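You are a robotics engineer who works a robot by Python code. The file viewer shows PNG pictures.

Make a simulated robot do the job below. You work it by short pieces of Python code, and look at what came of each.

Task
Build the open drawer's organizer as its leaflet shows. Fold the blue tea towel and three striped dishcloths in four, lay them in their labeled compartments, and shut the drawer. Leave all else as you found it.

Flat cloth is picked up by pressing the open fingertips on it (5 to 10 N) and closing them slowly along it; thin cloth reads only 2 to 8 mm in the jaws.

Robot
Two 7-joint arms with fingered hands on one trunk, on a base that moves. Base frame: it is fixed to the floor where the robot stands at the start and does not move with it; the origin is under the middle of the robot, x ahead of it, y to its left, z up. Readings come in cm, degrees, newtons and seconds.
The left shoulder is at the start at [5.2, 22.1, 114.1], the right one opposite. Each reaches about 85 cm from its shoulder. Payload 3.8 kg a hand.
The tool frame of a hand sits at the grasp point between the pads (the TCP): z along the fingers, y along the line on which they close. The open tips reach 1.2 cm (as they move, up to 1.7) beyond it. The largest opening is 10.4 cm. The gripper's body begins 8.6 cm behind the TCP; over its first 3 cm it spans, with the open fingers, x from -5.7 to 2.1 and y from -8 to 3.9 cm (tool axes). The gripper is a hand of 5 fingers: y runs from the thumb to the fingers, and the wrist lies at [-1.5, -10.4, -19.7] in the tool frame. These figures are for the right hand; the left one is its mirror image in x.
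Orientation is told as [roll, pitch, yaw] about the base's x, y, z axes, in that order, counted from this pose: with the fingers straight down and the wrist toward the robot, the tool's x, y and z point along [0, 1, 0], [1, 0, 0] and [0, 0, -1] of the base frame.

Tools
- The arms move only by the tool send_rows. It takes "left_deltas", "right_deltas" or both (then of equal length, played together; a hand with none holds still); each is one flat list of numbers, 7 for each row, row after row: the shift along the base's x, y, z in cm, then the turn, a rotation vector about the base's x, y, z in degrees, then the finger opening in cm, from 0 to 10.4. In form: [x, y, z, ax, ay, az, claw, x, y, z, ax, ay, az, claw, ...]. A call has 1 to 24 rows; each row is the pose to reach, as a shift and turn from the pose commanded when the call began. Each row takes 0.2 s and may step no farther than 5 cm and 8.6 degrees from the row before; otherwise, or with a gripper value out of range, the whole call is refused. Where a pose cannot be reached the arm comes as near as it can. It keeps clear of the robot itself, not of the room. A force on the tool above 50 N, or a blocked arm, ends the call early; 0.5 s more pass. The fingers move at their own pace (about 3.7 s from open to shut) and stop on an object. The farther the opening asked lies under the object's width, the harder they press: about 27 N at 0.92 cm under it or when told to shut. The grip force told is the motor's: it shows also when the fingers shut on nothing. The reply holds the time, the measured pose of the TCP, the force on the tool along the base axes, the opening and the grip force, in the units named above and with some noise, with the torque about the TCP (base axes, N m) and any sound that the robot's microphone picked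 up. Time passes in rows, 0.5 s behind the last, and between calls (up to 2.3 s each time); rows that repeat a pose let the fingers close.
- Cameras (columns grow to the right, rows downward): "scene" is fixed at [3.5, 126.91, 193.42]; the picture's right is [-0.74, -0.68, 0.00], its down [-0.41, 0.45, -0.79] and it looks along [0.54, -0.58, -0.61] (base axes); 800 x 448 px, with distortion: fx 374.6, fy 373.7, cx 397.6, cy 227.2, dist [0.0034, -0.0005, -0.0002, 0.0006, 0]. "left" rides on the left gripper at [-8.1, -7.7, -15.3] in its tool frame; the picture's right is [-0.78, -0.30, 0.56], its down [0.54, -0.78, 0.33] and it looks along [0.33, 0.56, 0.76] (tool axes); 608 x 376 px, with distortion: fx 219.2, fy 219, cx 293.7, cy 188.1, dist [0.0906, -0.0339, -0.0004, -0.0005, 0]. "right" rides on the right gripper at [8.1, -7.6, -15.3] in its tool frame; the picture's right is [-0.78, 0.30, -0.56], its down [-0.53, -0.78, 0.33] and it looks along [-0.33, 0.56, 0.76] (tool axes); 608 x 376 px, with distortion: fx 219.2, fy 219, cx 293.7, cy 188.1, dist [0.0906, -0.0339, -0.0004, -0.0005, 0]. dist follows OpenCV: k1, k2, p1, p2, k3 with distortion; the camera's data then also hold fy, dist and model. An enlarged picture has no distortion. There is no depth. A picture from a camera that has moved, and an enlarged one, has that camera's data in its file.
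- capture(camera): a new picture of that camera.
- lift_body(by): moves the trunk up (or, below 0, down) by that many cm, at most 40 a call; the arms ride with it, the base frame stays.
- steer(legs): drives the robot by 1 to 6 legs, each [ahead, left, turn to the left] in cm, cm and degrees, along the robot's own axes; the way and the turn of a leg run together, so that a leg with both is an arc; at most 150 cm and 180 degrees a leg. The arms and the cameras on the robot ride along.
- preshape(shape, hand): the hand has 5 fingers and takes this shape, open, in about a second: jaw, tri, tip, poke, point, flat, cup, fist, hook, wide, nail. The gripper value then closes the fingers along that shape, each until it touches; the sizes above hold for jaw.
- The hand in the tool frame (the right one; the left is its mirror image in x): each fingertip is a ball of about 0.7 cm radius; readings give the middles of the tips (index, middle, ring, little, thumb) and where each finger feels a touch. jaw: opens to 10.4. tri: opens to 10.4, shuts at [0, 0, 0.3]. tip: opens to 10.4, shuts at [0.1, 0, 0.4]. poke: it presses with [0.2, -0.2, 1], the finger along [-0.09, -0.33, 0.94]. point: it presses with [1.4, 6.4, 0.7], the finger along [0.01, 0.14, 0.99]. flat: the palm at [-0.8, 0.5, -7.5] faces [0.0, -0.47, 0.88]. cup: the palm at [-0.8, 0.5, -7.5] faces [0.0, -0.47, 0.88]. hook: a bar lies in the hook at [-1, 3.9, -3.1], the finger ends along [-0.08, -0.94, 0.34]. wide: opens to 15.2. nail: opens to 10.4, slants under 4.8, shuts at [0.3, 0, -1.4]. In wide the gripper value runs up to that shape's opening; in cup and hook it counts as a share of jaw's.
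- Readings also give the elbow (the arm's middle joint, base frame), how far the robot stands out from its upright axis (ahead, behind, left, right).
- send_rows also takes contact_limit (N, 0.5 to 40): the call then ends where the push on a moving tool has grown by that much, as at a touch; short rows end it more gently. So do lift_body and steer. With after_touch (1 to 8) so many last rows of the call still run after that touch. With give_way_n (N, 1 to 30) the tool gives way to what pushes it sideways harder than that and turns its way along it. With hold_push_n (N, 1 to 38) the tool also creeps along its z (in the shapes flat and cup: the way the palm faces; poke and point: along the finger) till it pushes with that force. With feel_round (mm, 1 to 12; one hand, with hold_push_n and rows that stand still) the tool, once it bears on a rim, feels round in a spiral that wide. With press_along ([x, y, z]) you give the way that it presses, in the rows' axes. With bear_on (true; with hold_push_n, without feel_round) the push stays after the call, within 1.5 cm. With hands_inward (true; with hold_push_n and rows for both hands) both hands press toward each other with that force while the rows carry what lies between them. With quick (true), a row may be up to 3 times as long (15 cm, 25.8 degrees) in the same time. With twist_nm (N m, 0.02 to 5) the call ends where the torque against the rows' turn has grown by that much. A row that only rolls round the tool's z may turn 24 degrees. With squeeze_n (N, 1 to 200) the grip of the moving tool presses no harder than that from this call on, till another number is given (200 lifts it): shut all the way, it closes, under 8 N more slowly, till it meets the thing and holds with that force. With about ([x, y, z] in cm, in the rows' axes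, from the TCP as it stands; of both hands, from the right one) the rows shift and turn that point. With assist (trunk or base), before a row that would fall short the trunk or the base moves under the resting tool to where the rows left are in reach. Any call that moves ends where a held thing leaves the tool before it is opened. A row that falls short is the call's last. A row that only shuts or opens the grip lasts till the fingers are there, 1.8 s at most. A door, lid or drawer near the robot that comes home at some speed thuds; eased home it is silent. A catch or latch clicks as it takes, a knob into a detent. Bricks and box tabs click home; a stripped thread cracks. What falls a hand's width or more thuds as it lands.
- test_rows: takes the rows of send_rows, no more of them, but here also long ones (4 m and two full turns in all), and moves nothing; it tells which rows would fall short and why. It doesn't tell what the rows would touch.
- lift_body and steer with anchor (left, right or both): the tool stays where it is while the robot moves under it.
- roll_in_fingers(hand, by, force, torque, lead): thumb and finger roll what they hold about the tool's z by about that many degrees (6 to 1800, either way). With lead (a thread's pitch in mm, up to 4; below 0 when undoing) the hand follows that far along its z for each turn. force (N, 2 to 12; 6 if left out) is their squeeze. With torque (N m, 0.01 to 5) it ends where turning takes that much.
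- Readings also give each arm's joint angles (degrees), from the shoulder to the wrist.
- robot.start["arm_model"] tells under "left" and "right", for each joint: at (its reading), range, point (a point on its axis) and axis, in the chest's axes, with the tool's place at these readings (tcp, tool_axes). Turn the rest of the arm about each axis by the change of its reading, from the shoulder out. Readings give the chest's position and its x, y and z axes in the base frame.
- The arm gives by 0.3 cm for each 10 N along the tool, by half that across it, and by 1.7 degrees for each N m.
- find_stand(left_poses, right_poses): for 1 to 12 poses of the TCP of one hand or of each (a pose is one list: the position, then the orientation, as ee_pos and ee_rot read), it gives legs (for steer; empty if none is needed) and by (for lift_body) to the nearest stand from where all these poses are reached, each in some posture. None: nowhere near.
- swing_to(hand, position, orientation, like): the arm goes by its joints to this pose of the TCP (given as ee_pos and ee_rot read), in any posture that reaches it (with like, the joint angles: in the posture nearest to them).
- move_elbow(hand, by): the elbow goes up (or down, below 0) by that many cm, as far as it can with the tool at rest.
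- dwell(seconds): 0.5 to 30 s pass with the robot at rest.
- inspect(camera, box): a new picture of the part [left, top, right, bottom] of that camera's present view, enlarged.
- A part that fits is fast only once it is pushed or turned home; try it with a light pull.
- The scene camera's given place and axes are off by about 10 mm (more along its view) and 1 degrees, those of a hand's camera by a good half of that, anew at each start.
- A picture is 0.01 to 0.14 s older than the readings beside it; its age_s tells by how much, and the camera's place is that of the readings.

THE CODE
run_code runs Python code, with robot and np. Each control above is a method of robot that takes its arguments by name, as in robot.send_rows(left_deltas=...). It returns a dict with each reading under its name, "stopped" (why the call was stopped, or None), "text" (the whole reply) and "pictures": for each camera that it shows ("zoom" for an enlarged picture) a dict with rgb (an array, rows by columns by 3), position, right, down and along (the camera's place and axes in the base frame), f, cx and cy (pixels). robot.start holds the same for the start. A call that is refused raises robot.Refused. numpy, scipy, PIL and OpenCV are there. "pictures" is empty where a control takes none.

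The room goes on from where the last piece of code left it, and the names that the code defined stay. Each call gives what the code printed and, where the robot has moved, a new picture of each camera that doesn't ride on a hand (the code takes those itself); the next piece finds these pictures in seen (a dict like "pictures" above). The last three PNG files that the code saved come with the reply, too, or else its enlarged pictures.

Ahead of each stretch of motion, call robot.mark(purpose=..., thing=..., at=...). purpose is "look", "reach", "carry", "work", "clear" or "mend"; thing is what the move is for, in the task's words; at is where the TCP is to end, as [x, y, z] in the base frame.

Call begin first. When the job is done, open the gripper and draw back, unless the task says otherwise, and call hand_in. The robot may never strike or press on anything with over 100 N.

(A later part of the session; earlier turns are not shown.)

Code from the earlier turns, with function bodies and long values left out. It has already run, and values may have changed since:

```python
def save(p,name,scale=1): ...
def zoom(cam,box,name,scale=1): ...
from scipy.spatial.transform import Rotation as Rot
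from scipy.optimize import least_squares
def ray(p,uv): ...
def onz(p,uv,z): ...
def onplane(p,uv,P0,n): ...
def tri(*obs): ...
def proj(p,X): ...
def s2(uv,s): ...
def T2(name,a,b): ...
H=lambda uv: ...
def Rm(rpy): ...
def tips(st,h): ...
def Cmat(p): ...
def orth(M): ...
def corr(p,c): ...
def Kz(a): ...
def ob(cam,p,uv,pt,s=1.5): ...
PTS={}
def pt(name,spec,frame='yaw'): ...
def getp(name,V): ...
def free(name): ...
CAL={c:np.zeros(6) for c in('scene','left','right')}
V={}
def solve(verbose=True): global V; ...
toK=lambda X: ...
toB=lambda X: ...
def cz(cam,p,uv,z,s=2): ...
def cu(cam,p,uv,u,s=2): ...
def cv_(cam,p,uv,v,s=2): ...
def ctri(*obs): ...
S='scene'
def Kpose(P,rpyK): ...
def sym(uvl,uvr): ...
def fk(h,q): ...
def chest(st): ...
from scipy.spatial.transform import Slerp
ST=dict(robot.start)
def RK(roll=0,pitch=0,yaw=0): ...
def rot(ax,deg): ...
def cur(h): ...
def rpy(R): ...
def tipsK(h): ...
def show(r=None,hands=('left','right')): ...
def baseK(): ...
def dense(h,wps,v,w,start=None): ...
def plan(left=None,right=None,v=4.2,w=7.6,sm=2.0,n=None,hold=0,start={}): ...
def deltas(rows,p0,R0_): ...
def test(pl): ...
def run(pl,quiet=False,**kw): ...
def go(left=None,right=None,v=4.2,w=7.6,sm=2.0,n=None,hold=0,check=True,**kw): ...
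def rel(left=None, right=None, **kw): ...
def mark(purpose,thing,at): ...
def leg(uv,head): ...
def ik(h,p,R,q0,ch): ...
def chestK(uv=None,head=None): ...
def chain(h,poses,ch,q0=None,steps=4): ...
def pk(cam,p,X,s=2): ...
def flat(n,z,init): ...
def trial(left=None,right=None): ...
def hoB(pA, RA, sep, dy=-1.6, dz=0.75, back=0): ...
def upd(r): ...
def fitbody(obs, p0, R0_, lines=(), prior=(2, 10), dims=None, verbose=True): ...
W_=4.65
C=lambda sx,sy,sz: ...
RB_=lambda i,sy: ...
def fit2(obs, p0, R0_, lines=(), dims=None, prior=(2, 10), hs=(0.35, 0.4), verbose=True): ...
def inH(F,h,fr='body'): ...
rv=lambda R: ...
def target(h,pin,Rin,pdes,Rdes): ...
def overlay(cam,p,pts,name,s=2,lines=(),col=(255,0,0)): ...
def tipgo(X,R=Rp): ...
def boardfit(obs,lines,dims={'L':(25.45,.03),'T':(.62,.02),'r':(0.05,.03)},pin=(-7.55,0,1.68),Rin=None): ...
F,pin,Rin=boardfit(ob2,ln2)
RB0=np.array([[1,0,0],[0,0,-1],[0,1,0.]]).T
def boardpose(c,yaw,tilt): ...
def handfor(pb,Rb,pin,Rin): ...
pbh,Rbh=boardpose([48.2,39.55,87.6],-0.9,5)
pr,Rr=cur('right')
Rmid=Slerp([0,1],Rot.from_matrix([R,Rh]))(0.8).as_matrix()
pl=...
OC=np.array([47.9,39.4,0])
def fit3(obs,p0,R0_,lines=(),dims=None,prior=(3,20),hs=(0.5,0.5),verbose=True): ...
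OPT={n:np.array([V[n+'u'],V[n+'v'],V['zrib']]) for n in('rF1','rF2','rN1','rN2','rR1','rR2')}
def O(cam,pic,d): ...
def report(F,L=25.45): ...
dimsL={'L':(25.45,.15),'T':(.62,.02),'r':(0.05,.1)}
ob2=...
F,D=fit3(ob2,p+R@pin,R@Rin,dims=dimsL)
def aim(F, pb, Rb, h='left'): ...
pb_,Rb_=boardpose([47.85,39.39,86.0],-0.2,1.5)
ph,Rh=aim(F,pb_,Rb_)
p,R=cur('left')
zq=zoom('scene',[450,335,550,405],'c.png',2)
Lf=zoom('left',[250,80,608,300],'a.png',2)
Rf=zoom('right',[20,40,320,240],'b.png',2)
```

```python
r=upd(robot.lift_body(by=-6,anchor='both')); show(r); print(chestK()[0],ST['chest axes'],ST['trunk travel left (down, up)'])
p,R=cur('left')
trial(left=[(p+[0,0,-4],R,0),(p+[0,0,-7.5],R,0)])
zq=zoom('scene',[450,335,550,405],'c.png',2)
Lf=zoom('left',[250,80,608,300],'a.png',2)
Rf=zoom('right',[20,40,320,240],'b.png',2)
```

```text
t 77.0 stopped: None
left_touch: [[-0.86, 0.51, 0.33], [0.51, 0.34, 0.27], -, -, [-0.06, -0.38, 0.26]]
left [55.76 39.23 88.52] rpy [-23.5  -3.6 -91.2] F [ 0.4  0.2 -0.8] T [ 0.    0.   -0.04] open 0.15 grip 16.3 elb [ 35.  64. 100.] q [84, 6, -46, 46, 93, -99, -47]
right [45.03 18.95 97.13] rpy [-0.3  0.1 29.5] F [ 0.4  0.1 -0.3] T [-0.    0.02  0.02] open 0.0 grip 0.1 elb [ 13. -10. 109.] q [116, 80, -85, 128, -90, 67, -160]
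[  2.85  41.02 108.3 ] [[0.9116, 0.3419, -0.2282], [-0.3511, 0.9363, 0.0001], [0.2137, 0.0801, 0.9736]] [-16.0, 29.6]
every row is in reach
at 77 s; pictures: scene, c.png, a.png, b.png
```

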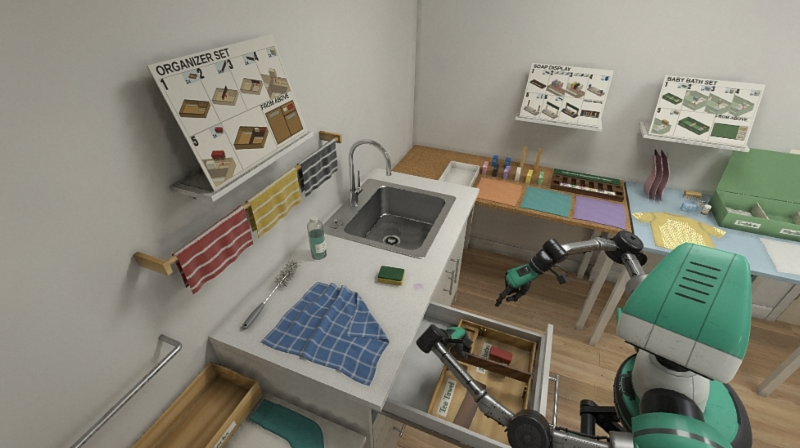

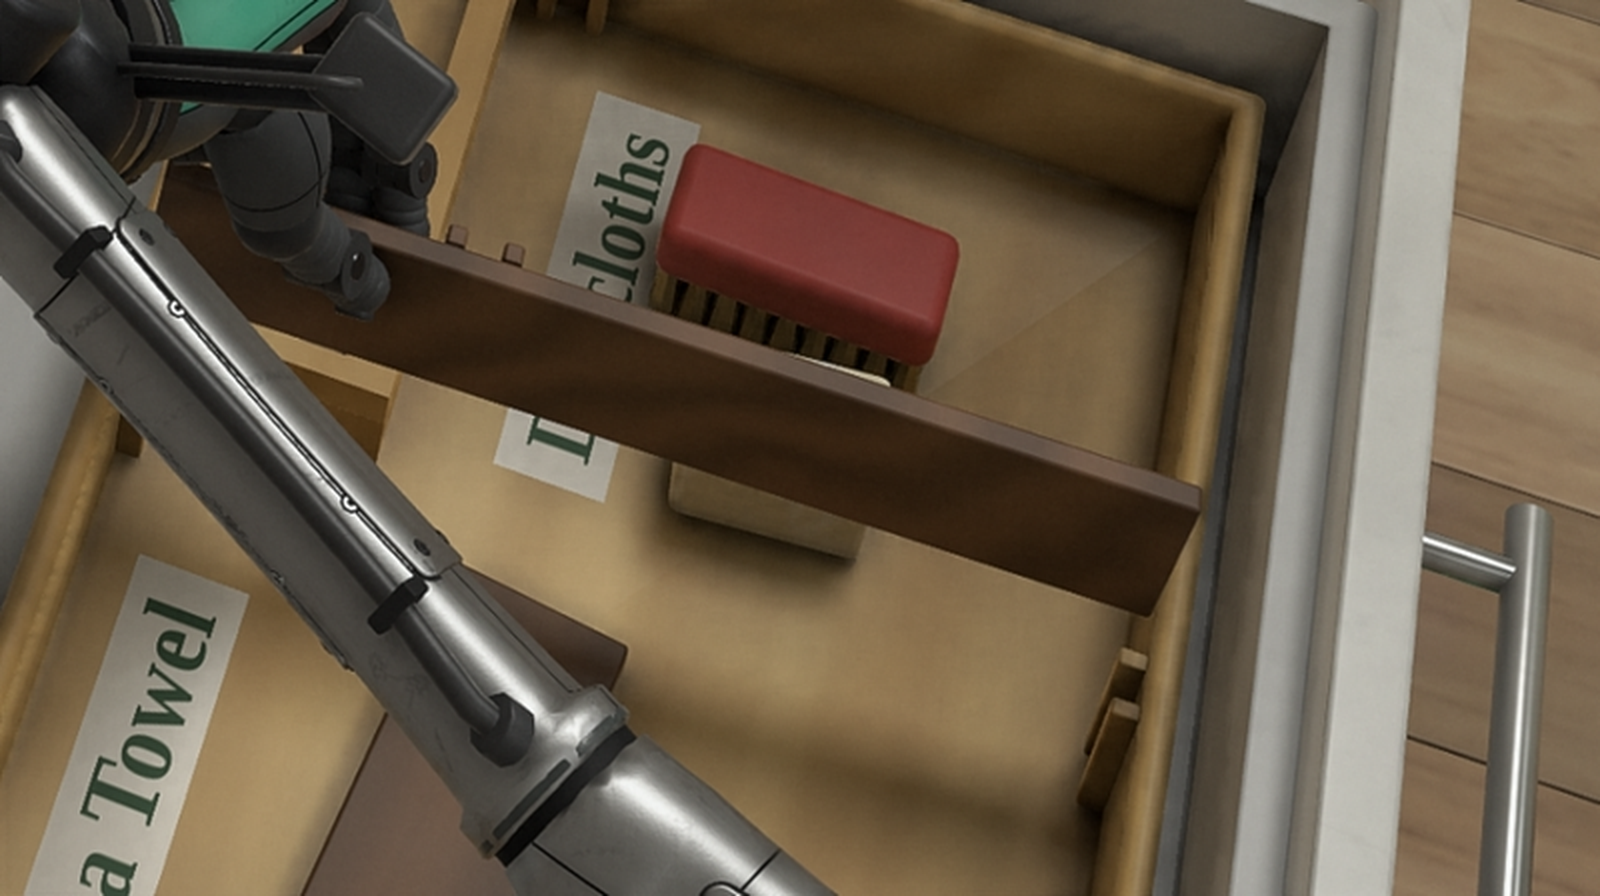

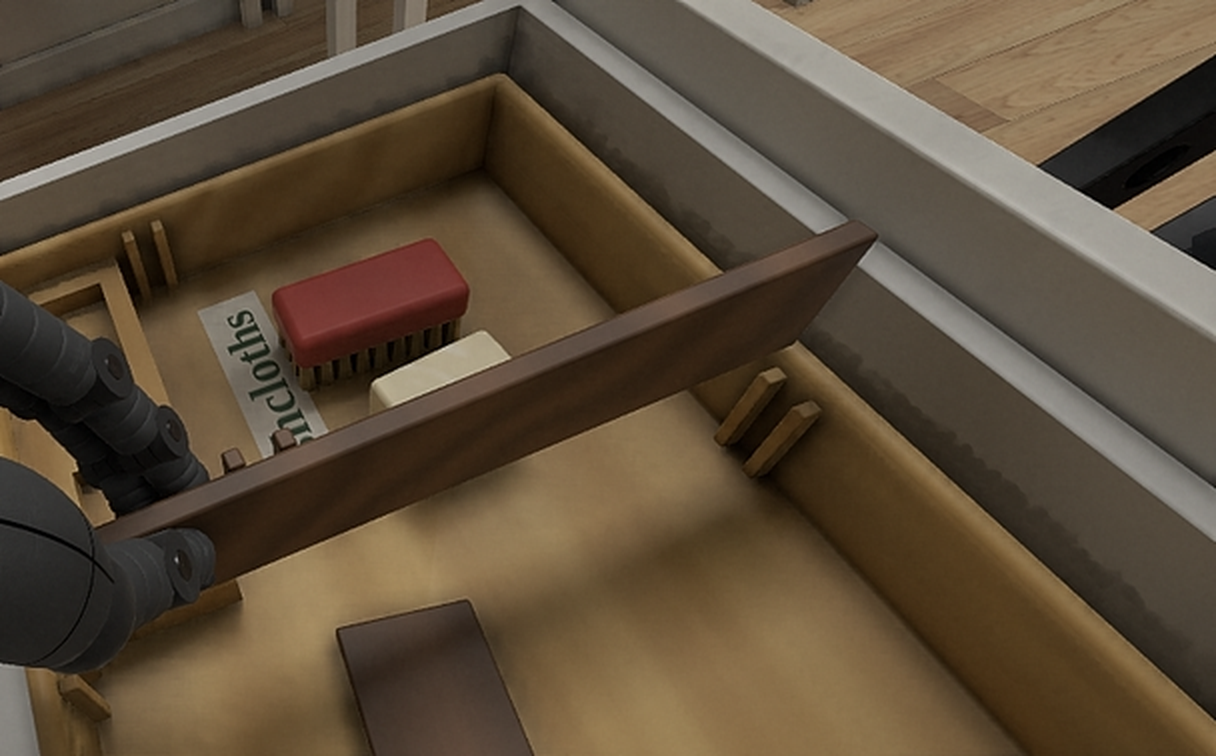

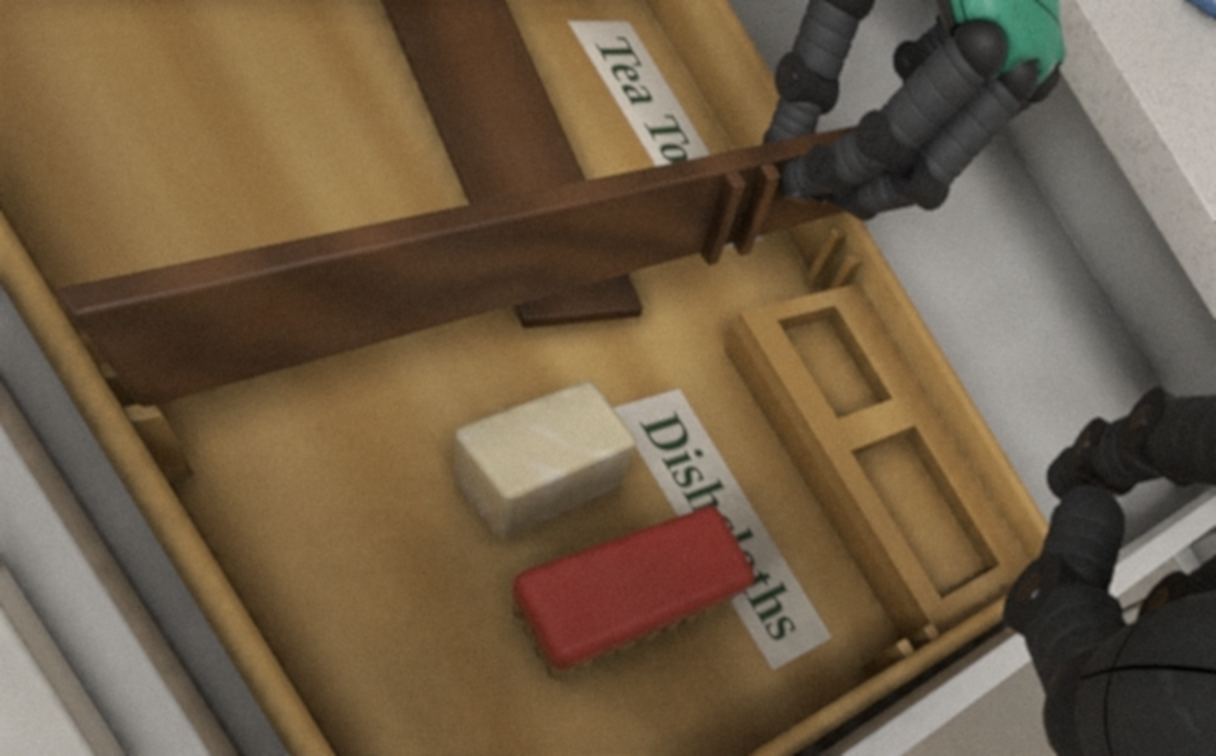

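```python
ob2=O(S,zq,{'rN1':(1124,707),'rN2':(1132,657),'tFR':(141,555),'lFR':(597,91),'lNR':(701,124)})
ob2+=O('left',Lf,{'rN1':(807,409),'rN2':(772,374),'rR1':(128,235),'rR2':(157,225),'pNR':(101,282),'lFR':(198,309),'lNR':(254,291),'rF1':(69,686)})
ob2+=O('right',Rf,{'rN2':(142,412),'rF2':(854,261),'qNL':(778,320),'qFL':(835,305),'qNR':(837,418),'qFR':(892,399),'pNL':(851,450),'pFL':(916,426),'pNR':(942,597),'pFR':(1001,564),'lFR':(830,638),'lNR':(772,668),'tFL':(628,19)})
ob2+=[(S,zq,(1148,616),'body',C(-1,1,1)),(S,zq,(1200,512),'body',C(-1,-1,1)),(S,zq,(1203,489),'body',C(-1,-1,-1)),(S,zq,(163,168),'body',C(1,-1,1),.1),(S,zq,(458,226),'body',RB_(0,-1)),(S,zq,(514,243),'body',RB_(1,-1)),
 ('left',Lf,(857,217),'body',C(-1,-1,-1)),('left',Lf,(880,234),'body',C(-1,-1,1)),('left',Lf,(795,342),'body',C(-1,1,1)),('left',Lf,(229,451),'body',RB_(0,-1)),('left',Lf,(279,431),'body',RB_(1,-1)),
 ('right',Rf,(58,290),'body',C(-1,-1,1)),('right',Rf,(75,315),'body',C(-1,-1,-1)),('right',Rf,(712,262),'body',RB_(1,1)),('right',Rf,(743,252),'body',RB_(0,1))]
ln2=[(S,zq,uv,'body',C(1,1,1),C(-1,1,1)) for uv in [(255,323)]]+[('right',Rf,uv,'body',C(1,1,-1),C(-1,1,-1)) for uv in [(165,402),(520,305)]]
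p,R=cur('left'); pin,Rin=inH(F,'left')
F,D=fit3(ob2,p+R@pin,R@Rin,ln2,dims=dimsL); report(F,D['L'])
```

```text
res/sig [0.2, 0.3, 0.5, 1.0, 0.3, -0.8, -0.2, -0.7, -0.4, 0.1, -0.0, -0.6, 1.4, 0.9, -0.1, 0.5, 0.1, 0.1, -1.0, 0.1, -0.6, 1.3, 0.3, -1.8, 0.2, -3.6, 0.9, -0.9, 1.4, -2.5, -0.8, 0.7, 0.7, 0.6, 0.3, 0.7, 0.7, -0.4, -0.9, 0.8, -1.5, -0.8, -1.1, 1.6, -1.3, 0.2, 1.1, -2.5, 0.9, 0.0, -1.4, 0.3, -0.0, 0.6, -0.7, -0.9, -1.5, -0.7, 0.8, 1.1, 0.3, 0.5, 0.3, 1.2, 0.4, 0.9, -0.5, -1.1, -0.2, -0.0, -0.1, 0.3, 0.2, 0.2, -0.6, 0.6, -0.2, 0.1, 0.6, -0.1, 1.4, 0.7, -1.6, 1.5, 2.5] {'L': 25.69, 'T': 0.65, 'r': 0.02}
left off [ 0.23  0.45 -0.05  0.18  0.26  0.67] right off [ 0.1   0.04  0.37  0.97  0.51 -0.43] org [ 0.35  0.11 -0.68]
board in org: centre [47.94 38.99 86.1 ] rot [ 0.98 -2.84  3.29]
near bottom [35.24 38.3  83.14] top [35.01 38.22 87.78]
far bottom [60.86 39.77 84.42] top [60.63 39.68 89.06]
in hand [-6.08  0.51  5.3 ] [ 3.7  26.68 -3.91]
at 77 s; pictures: none, as the robot has not moved
```

```python
p1,R1=aim(F,*boardpose([47.85,39.42,85.9],-0.3,4))
p2,R2=aim(F,*boardpose([47.76,39.42,84.25],-0.3,5.5))
print(p1,rpy(R1),p2,rpy(R2))
mark('work','long divider',p2-[0,0,3])
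r=go(left=[(p1,R1,0),(p2,R2,0)],v=0.7,w=2.2,sm=1,check=False)
print(ST['left_fingertips'])
zq=zoom('scene',[450,335,550,405],'c.png',2)
Lf=zoom('left',[420,130,560,240],'a.png',2)
Rf=zoom('right',[0,80,120,190],'b.png',1.5)
```

```text
[55.65 39.21 88.47] [-22.3   -4.41 -94.91] [55.49 39.22 87.02] [-20.8   -4.31 -95.02]
t 78.4 stopped: None
left_touch: [[-0.87, 0.49, 0.37], [0.59, 0.28, 0.33], -, -, [-0.12, -0.42, 0.34]] | left joints allow a turn about the tool's z of: [10.0, -170.0]
left [55.38 39.15 86.97] rpy [-21.1  -4.2 -95.3] F [ 0.4  0.1 -0.2] T [ 0.04 -0.05 -0.05] open 0.15 grip 15.5 elb [35. 64. 99.] q [83, 6, -46, 47, 92, -99, -52]
[[-0.85, 0.88, 0.44], [0.64, 0.82, 0.33], [2.49, -0.37, -6.52], [3.72, -0.6, -7.04], [-0.08, -0.93, 0.31]]
at 78 s; pictures: scene, c.png, a.png, b.png
```

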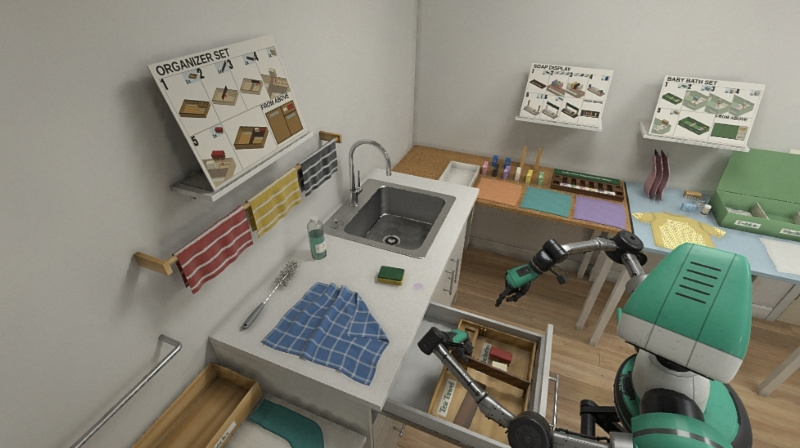

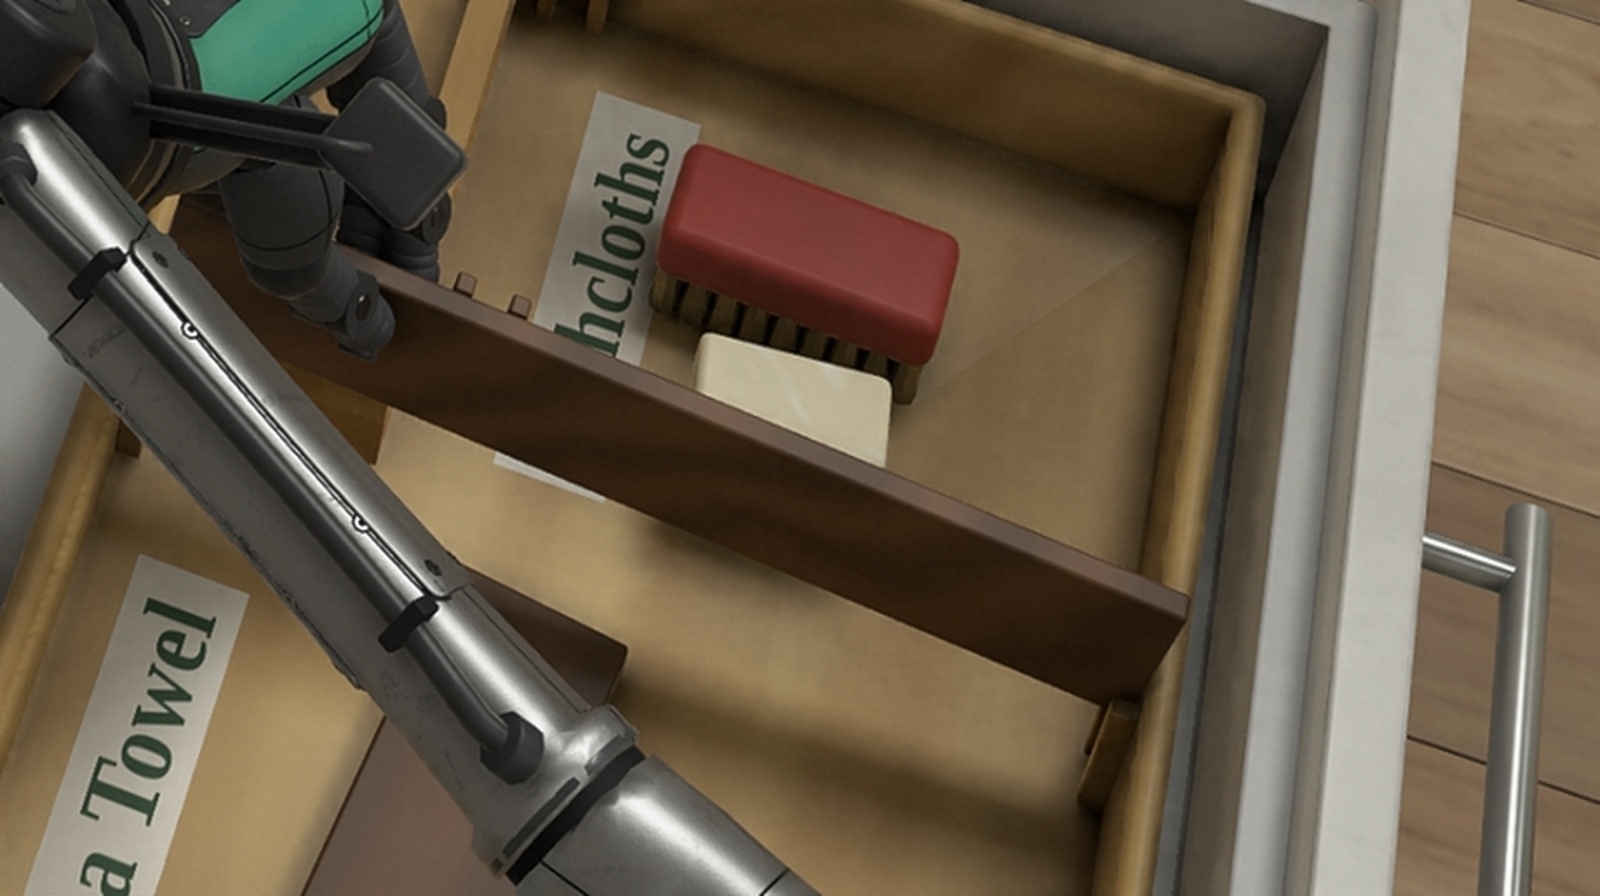

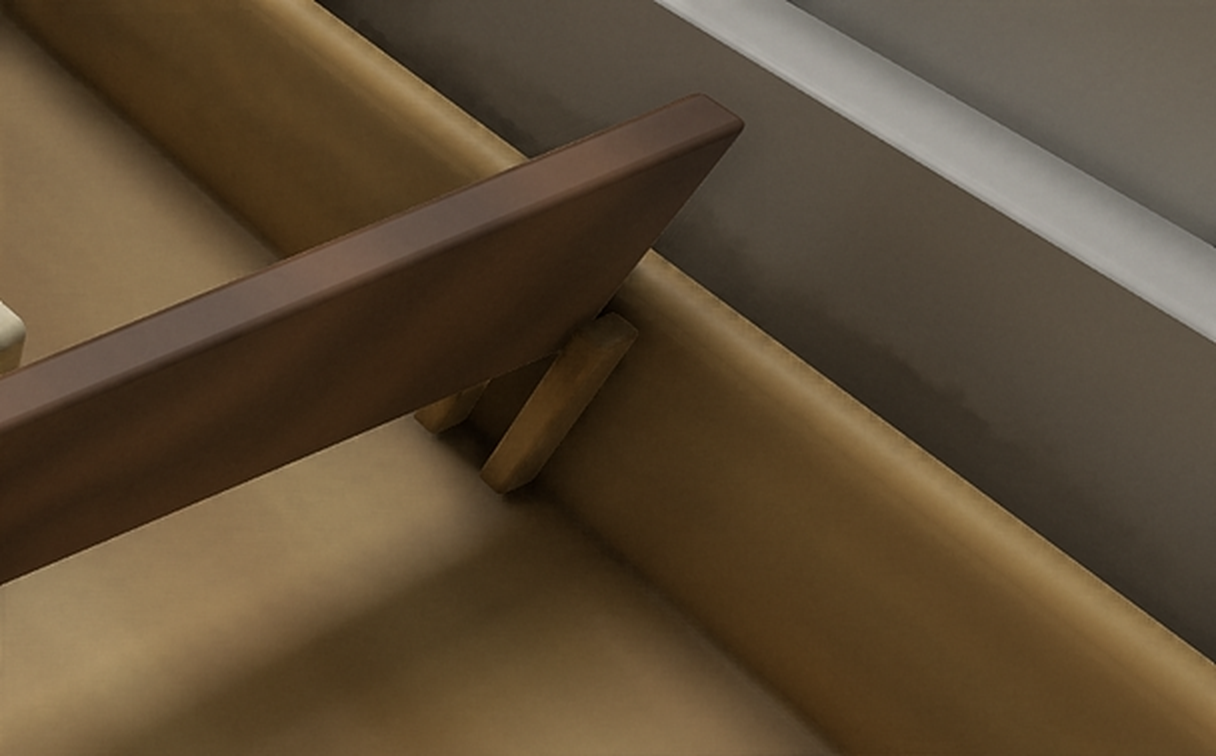

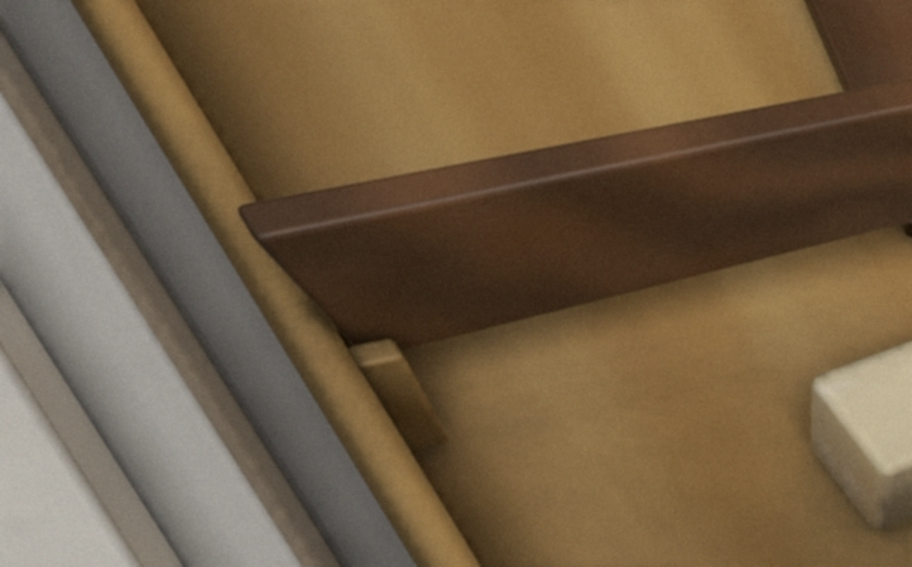

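```python
Rg_=zoom('right',[185,60,285,140],'b.png',2)
Lg=zoom('left',[240,190,400,320],'a.png',2)
```

```text
at 78 s; pictures: b.png, a.png
```

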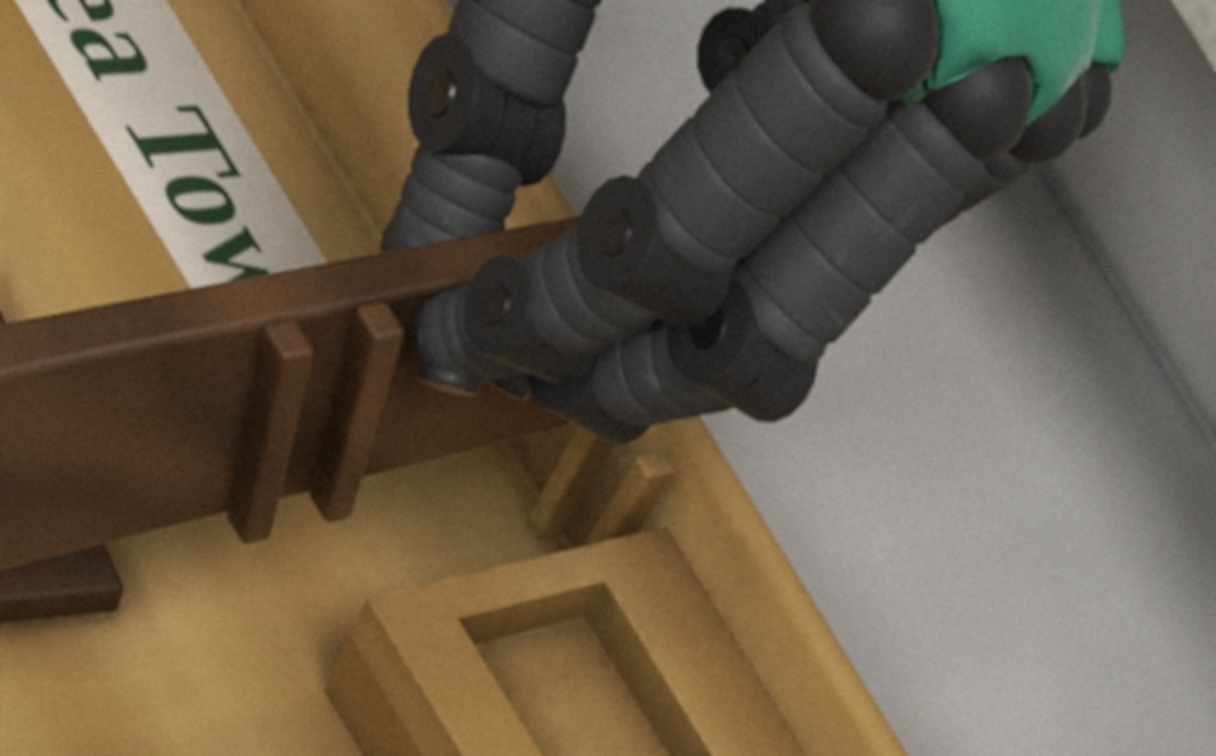

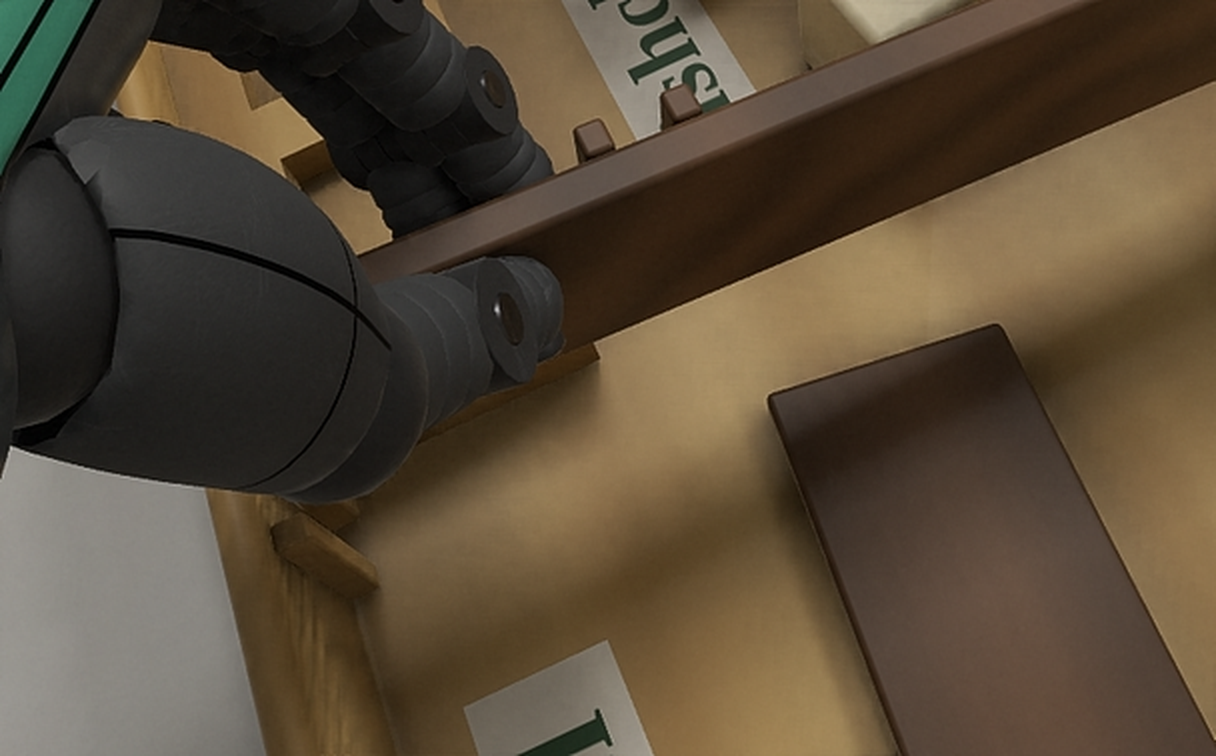

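```python
f15=lambda uv:(uv[0]*2/1.5,uv[1]*2/1.5)
ob2=O(S,zq,{'rN1':(1124,707),'tFR':(141,555),'lFR':(597,91),'lNR':(701,124),'bNLb':(376,465)})
ob2+=O('left',Lf,{'rN1':(618,327)})+O('left',Lg,{'rF1':(290,532),'tFR':(464,707),'bNLb':(600,357)})
ob2+=O('right',Rg_,{'rF2':(653,467),'qNL':(458,620),'qFL':(607,581),'bNL':(368,602)})+O('right',Rf,{'rN2':f15((373,352))})
ob2+=[(S,zq,(1188,620),'body',C(-1,-1,1)),(S,zq,(1191,597),'body',C(-1,-1,-1)),(S,zq,(467,273),'body',RB_(0,-1)),(S,zq,(523,296),'body',RB_(1,-1)),
 ('left',Lf,(703,91),'body',C(-1,-1,-1)),('left',Lf,(748,124),'body',C(-1,-1,1)),('left',Lg,(587,122),'body',RB_(0,-1)),('left',Lg,(674,89),'body',RB_(1,-1)),
 ('right',Rf,f15((238,207)),'body',C(-1,-1,1)),('right',Rf,f15((259,238)),'body',C(-1,-1,-1)),('right',Rg_,(258,541),'body',RB_(1,1)),('right',Rg_,(339,519),'body',RB_(0,1)),('right',Rg_,(298,356),'body',RB_(1,-1)),('right',Rg_,(390,339),'body',RB_(0,-1))]
ln2=[(S,zq,uv,'body',C(1,1,1),C(-1,1,1)) for uv in [(290,363),(1105,705)]]+[('right',Rg_,uv,'body',C(1,1,-1),C(-1,1,-1)) for uv in [(105,546),(510,441)]]+[('left',Lg,uv,'body',C(1,1,1),C(-1,1,1)) for uv in [(600,341),(1215,82)]]+[('left',Lg,(362,254),'body',C(1,-1,-1),C(-1,-1,-1)),('right',Rg_,(575,217),'body',C(1,-1,1),C(-1,-1,1))]
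p,R=cur('left'); pin,Rin=inH(F,'left')
F,D=fit3(ob2,p+R@pin,R@Rin,ln2,dims={'L':(25.65,.05),'T':(.63,.02),'r':(0.03,.05)}); report(F,D['L'])
```

```text
res/sig [1.0, 0.3, 0.9, -0.2, -0.1, -0.5, -0.3, 0.2, -0.1, -0.6, -1.8, 0.5, 0.3, -0.6, 0.9, 0.8, -0.1, 0.6, 0.4, -0.2, 0.4, 0.6, -0.7, 1.4, -0.2, -1.2, -0.0, -0.9, -1.3, -0.2, -1.0, -0.7, 0.9, 1.5, -0.0, 1.3, 0.3, 0.3, 0.7, -0.7, -0.1, 1.1, -0.2, 0.6, 0.3, 0.2, -0.4, 1.3, -0.4, -0.6, -0.2, -0.3, 0.5, -0.1, 0.0, -0.7, -0.8, 1.1, 0.6, -0.6, -1.6, -0.7, -0.8, -1.9] {'L': 25.67, 'T': 0.68, 'r': 0.05}
left off [ 0.22  0.36 -0.22  0.21  0.41  0.63] right off [ 0.01 -0.14 -0.03  1.8   0.14 -0.34] org [ 0.32  0.11 -0.6 ]
board in org: centre [47.63 39.34 84.1 ] rot [ 0.02 -5.58 -0.43]
near bottom [35.09 39.44 80.54] top [34.64 39.44 85.17]
far bottom [60.63 39.25 83.04] top [60.18 39.25 87.66]
in hand [-6.09  0.48  5.29] [ 3.55 27.21 -4.18]
at 78 s; pictures: none, as the robot has not moved
```

```python
w_=[aim(F,*boardpose(c,-0.2,t))+(0,) for c,t in [([47.73,39.39,83.0],4.6),([47.8,39.39,81.9],3.4),([47.84,39.39,80.5],2.2)]]
print([(x[0],rpy(x[1])) for x in w_])
r=go(left=w_,v=0.5,sm=1,check=False,contact_limit=4)
print(ST['left_fingertips'])
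zq=zoom('scene',[450,335,550,405],'c.png',1.5)
Rf=zoom('right',[20,40,320,240],'b.png',2)
Lg=zoom('left',[230,130,560,330],'a.png',2)
```

```text
[(array([55.52, 39.22, 85.74]), array([-22.07,  -4.31, -95.  ])), (array([55.64, 39.22, 84.47]), array([-23.27,  -4.4 , -94.91])), (array([55.73, 39.22, 82.91]), array([-24.47,  -4.48, -94.82]))]
t 81.3 stopped: stopped in row 10 (left hand): the force on the tool changed by as much as was asked; the commanded pose now lies on the row's line, as far along as the tool got
left_touch: [[-0.74, 0.5, 0.41], [0.64, 0.29, 0.3], -, -, [-0.1, -0.41, 0.34]] | left joints allow a turn about the tool's z of: [0.0, -160.0] | stopped in row 10 (left hand): the force on the tool changed by as much as was asked; the commanded pose now lies on the row's line, as far along as the tool got
left [55.79 39.2  83.  ] rpy [-24.2  -4.4 -94.6] F [-0.4  0.3 -0.4] T [-0.01 -0.01 -0.03] open 0.15 grip 16.1 elb [35. 62. 99.] q [83, 2, -47, 35, 91, -98, -58]
[[-0.85, 0.88, 0.44], [0.64, 0.82, 0.33], [2.49, -0.37, -6.52], [3.72, -0.6, -7.04], [-0.08, -0.93, 0.31]]
at 81 s; pictures: scene, c.png, b.png, a.png
```

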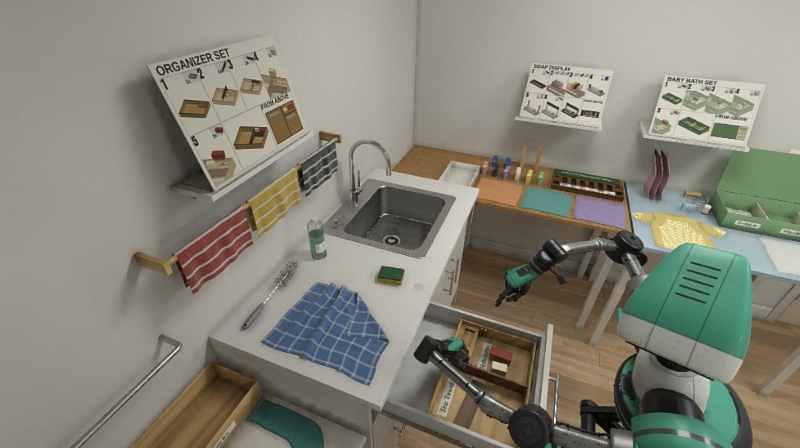

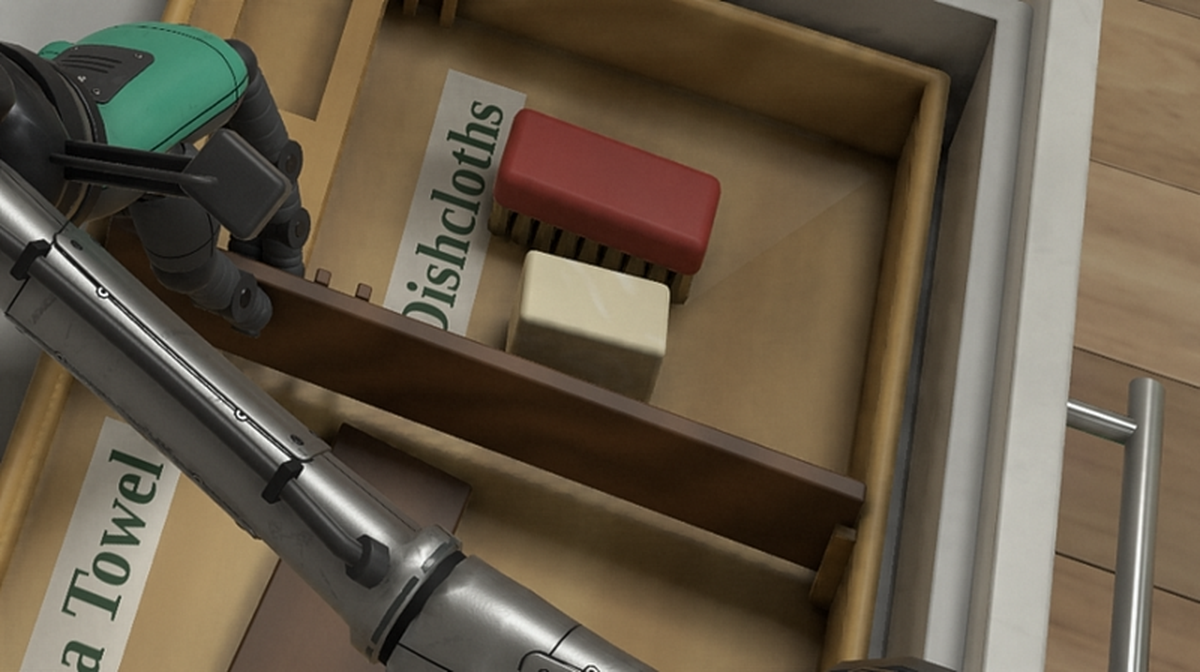

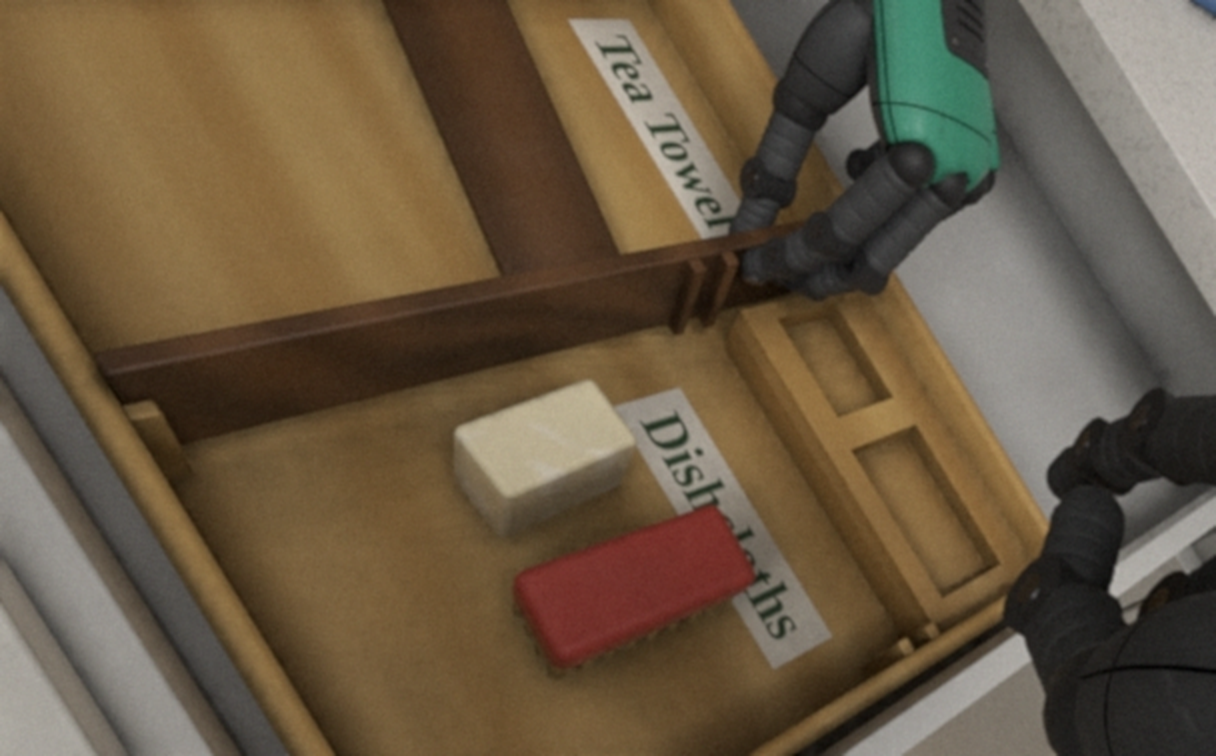

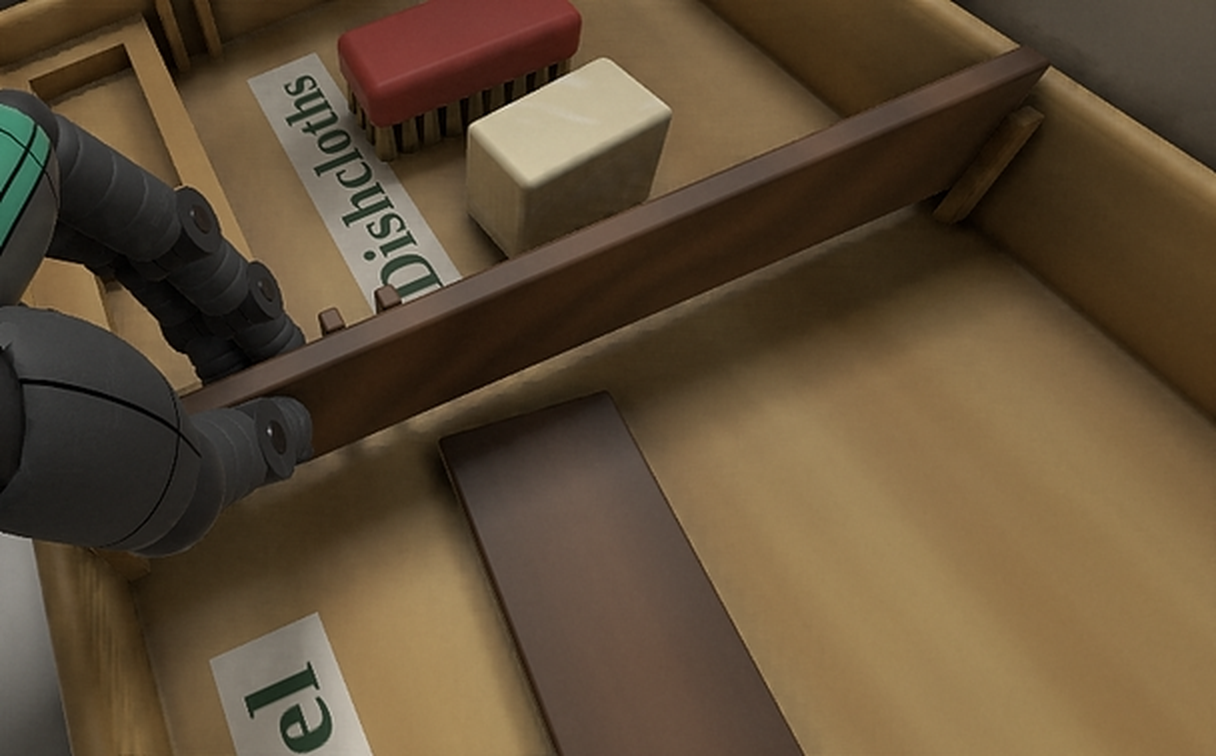

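```python
r=rel(left=[[-0.08,0,-x,0] for x in (0.25,0.5,0.75,1.0,1.25,1.5)],contact_limit=3)
zq=zoom('scene',[450,335,550,405],'c.png',1.5)
Rf=zoom('right',[20,40,320,240],'b.png',2)
```

```text
t 83.0 stopped: stopped in row 6 (left hand): the force on the tool changed by as much as was asked; the commanded pose now lies on the row's line, as far along as the tool got
left_touch: [[-1.04, 0.46, 0.44], [0.89, 0.36, 0.44], -, -, [-0.12, -0.37, 0.44]] | left joints allow a turn about the tool's z of: [0.0, -160.0] | stopped in row 6 (left hand): the force on the tool changed by as much as was asked; the commanded pose now lies on the row's line, as far along as the tool got
left [55.72 39.22 82.07] rpy [-24.2  -4.4 -94.5] F [ 2.2  0.5 -0.2] T [-0.05 -0.04  0.01] open 0.09 grip 15.3 elb [35. 62. 99.] q [82, 2, -47, 35, 91, -98, -58]
at 83 s; pictures: scene, c.png, b.png
```

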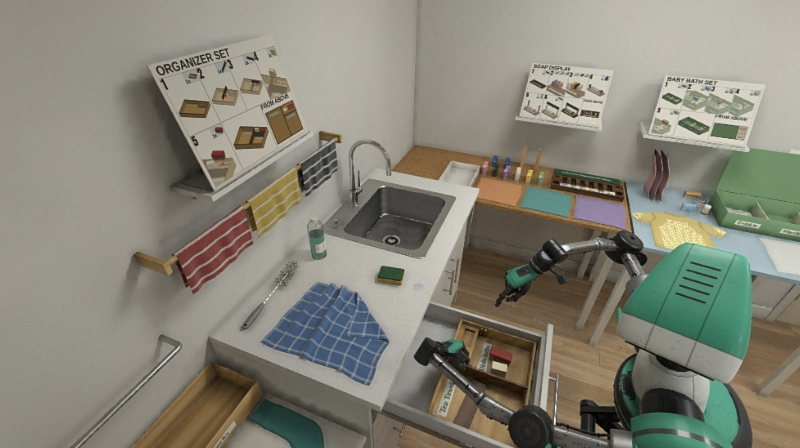

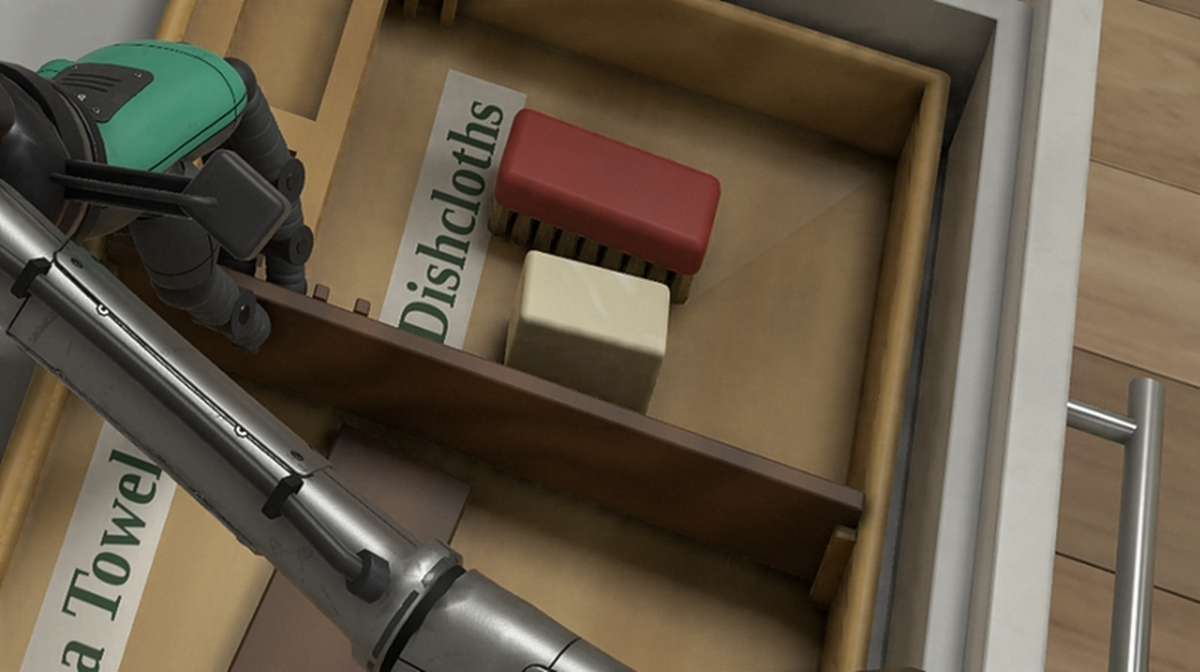

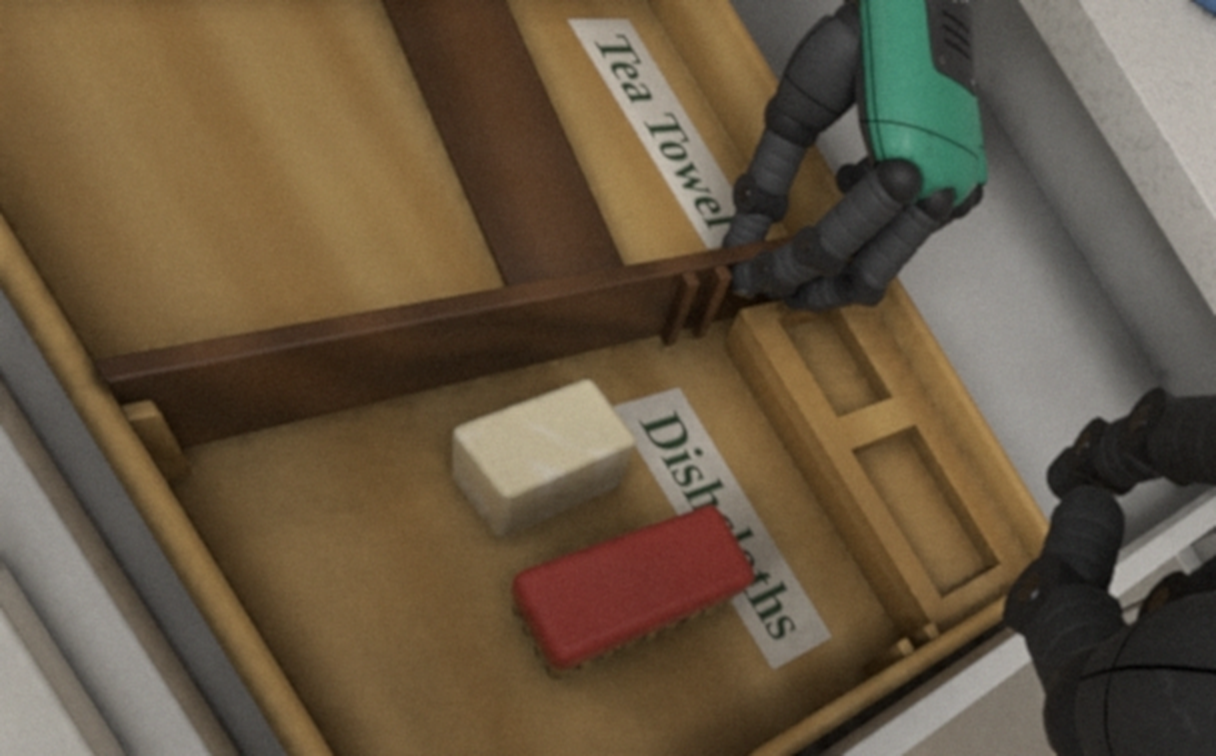

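```python
p,R=cur('left')
mark('clear','long divider',[52,64,101])
r=rel(left=[[0.05,0,0,1.9]],squeeze_n=10)
r=go(left=[(p+[0.5,0,5],R,2.2,2.0),((55,50,96),RK(-8,-10,-65),3.0),((52,65,101),RK(0,-30,-28),3.0)],quiet=True,v=4)
show(r,('left',))
r=upd(robot.preshape(shape='nail',hand='right'))
zq=zoom('scene',[440,335,550,430],'c.png',2)
Rf=zoom('right',[20,0,320,240],'b.png',2)
```

```text
t 84.7 stopped: None
left_touch: [-, [1.32, 1.77, 1.26], -, -, -] | left joints allow a turn about the tool's z of: [0.0, -160.0]
left [55.71 39.2  82.15] rpy [-24.2  -4.5 -94.5] F [0.6 0.4 2. ] T [-0.08  0.05 -0.04] open 2.16 grip 0.0 elb [35. 61. 99.] q [82, 2, -47, 35, 91, -98, -58]
16 rows: every row is in reach
t 88.4 stopped: None
left joints allow a turn about the tool's z of: [190.0, -140.0]
left [ 52.01  65.02 101.02] rpy [  0.4 -30.2 -28.5] F [ 0.  -0.2 -0.3] T [0.02 0.01 0.06] open 2.88 grip 0.0 elb [10. 91. 99.] q [13, 72, 18, 130, 75, -48, 11]
at 90 s; pictures: scene, c.png, b.png
```

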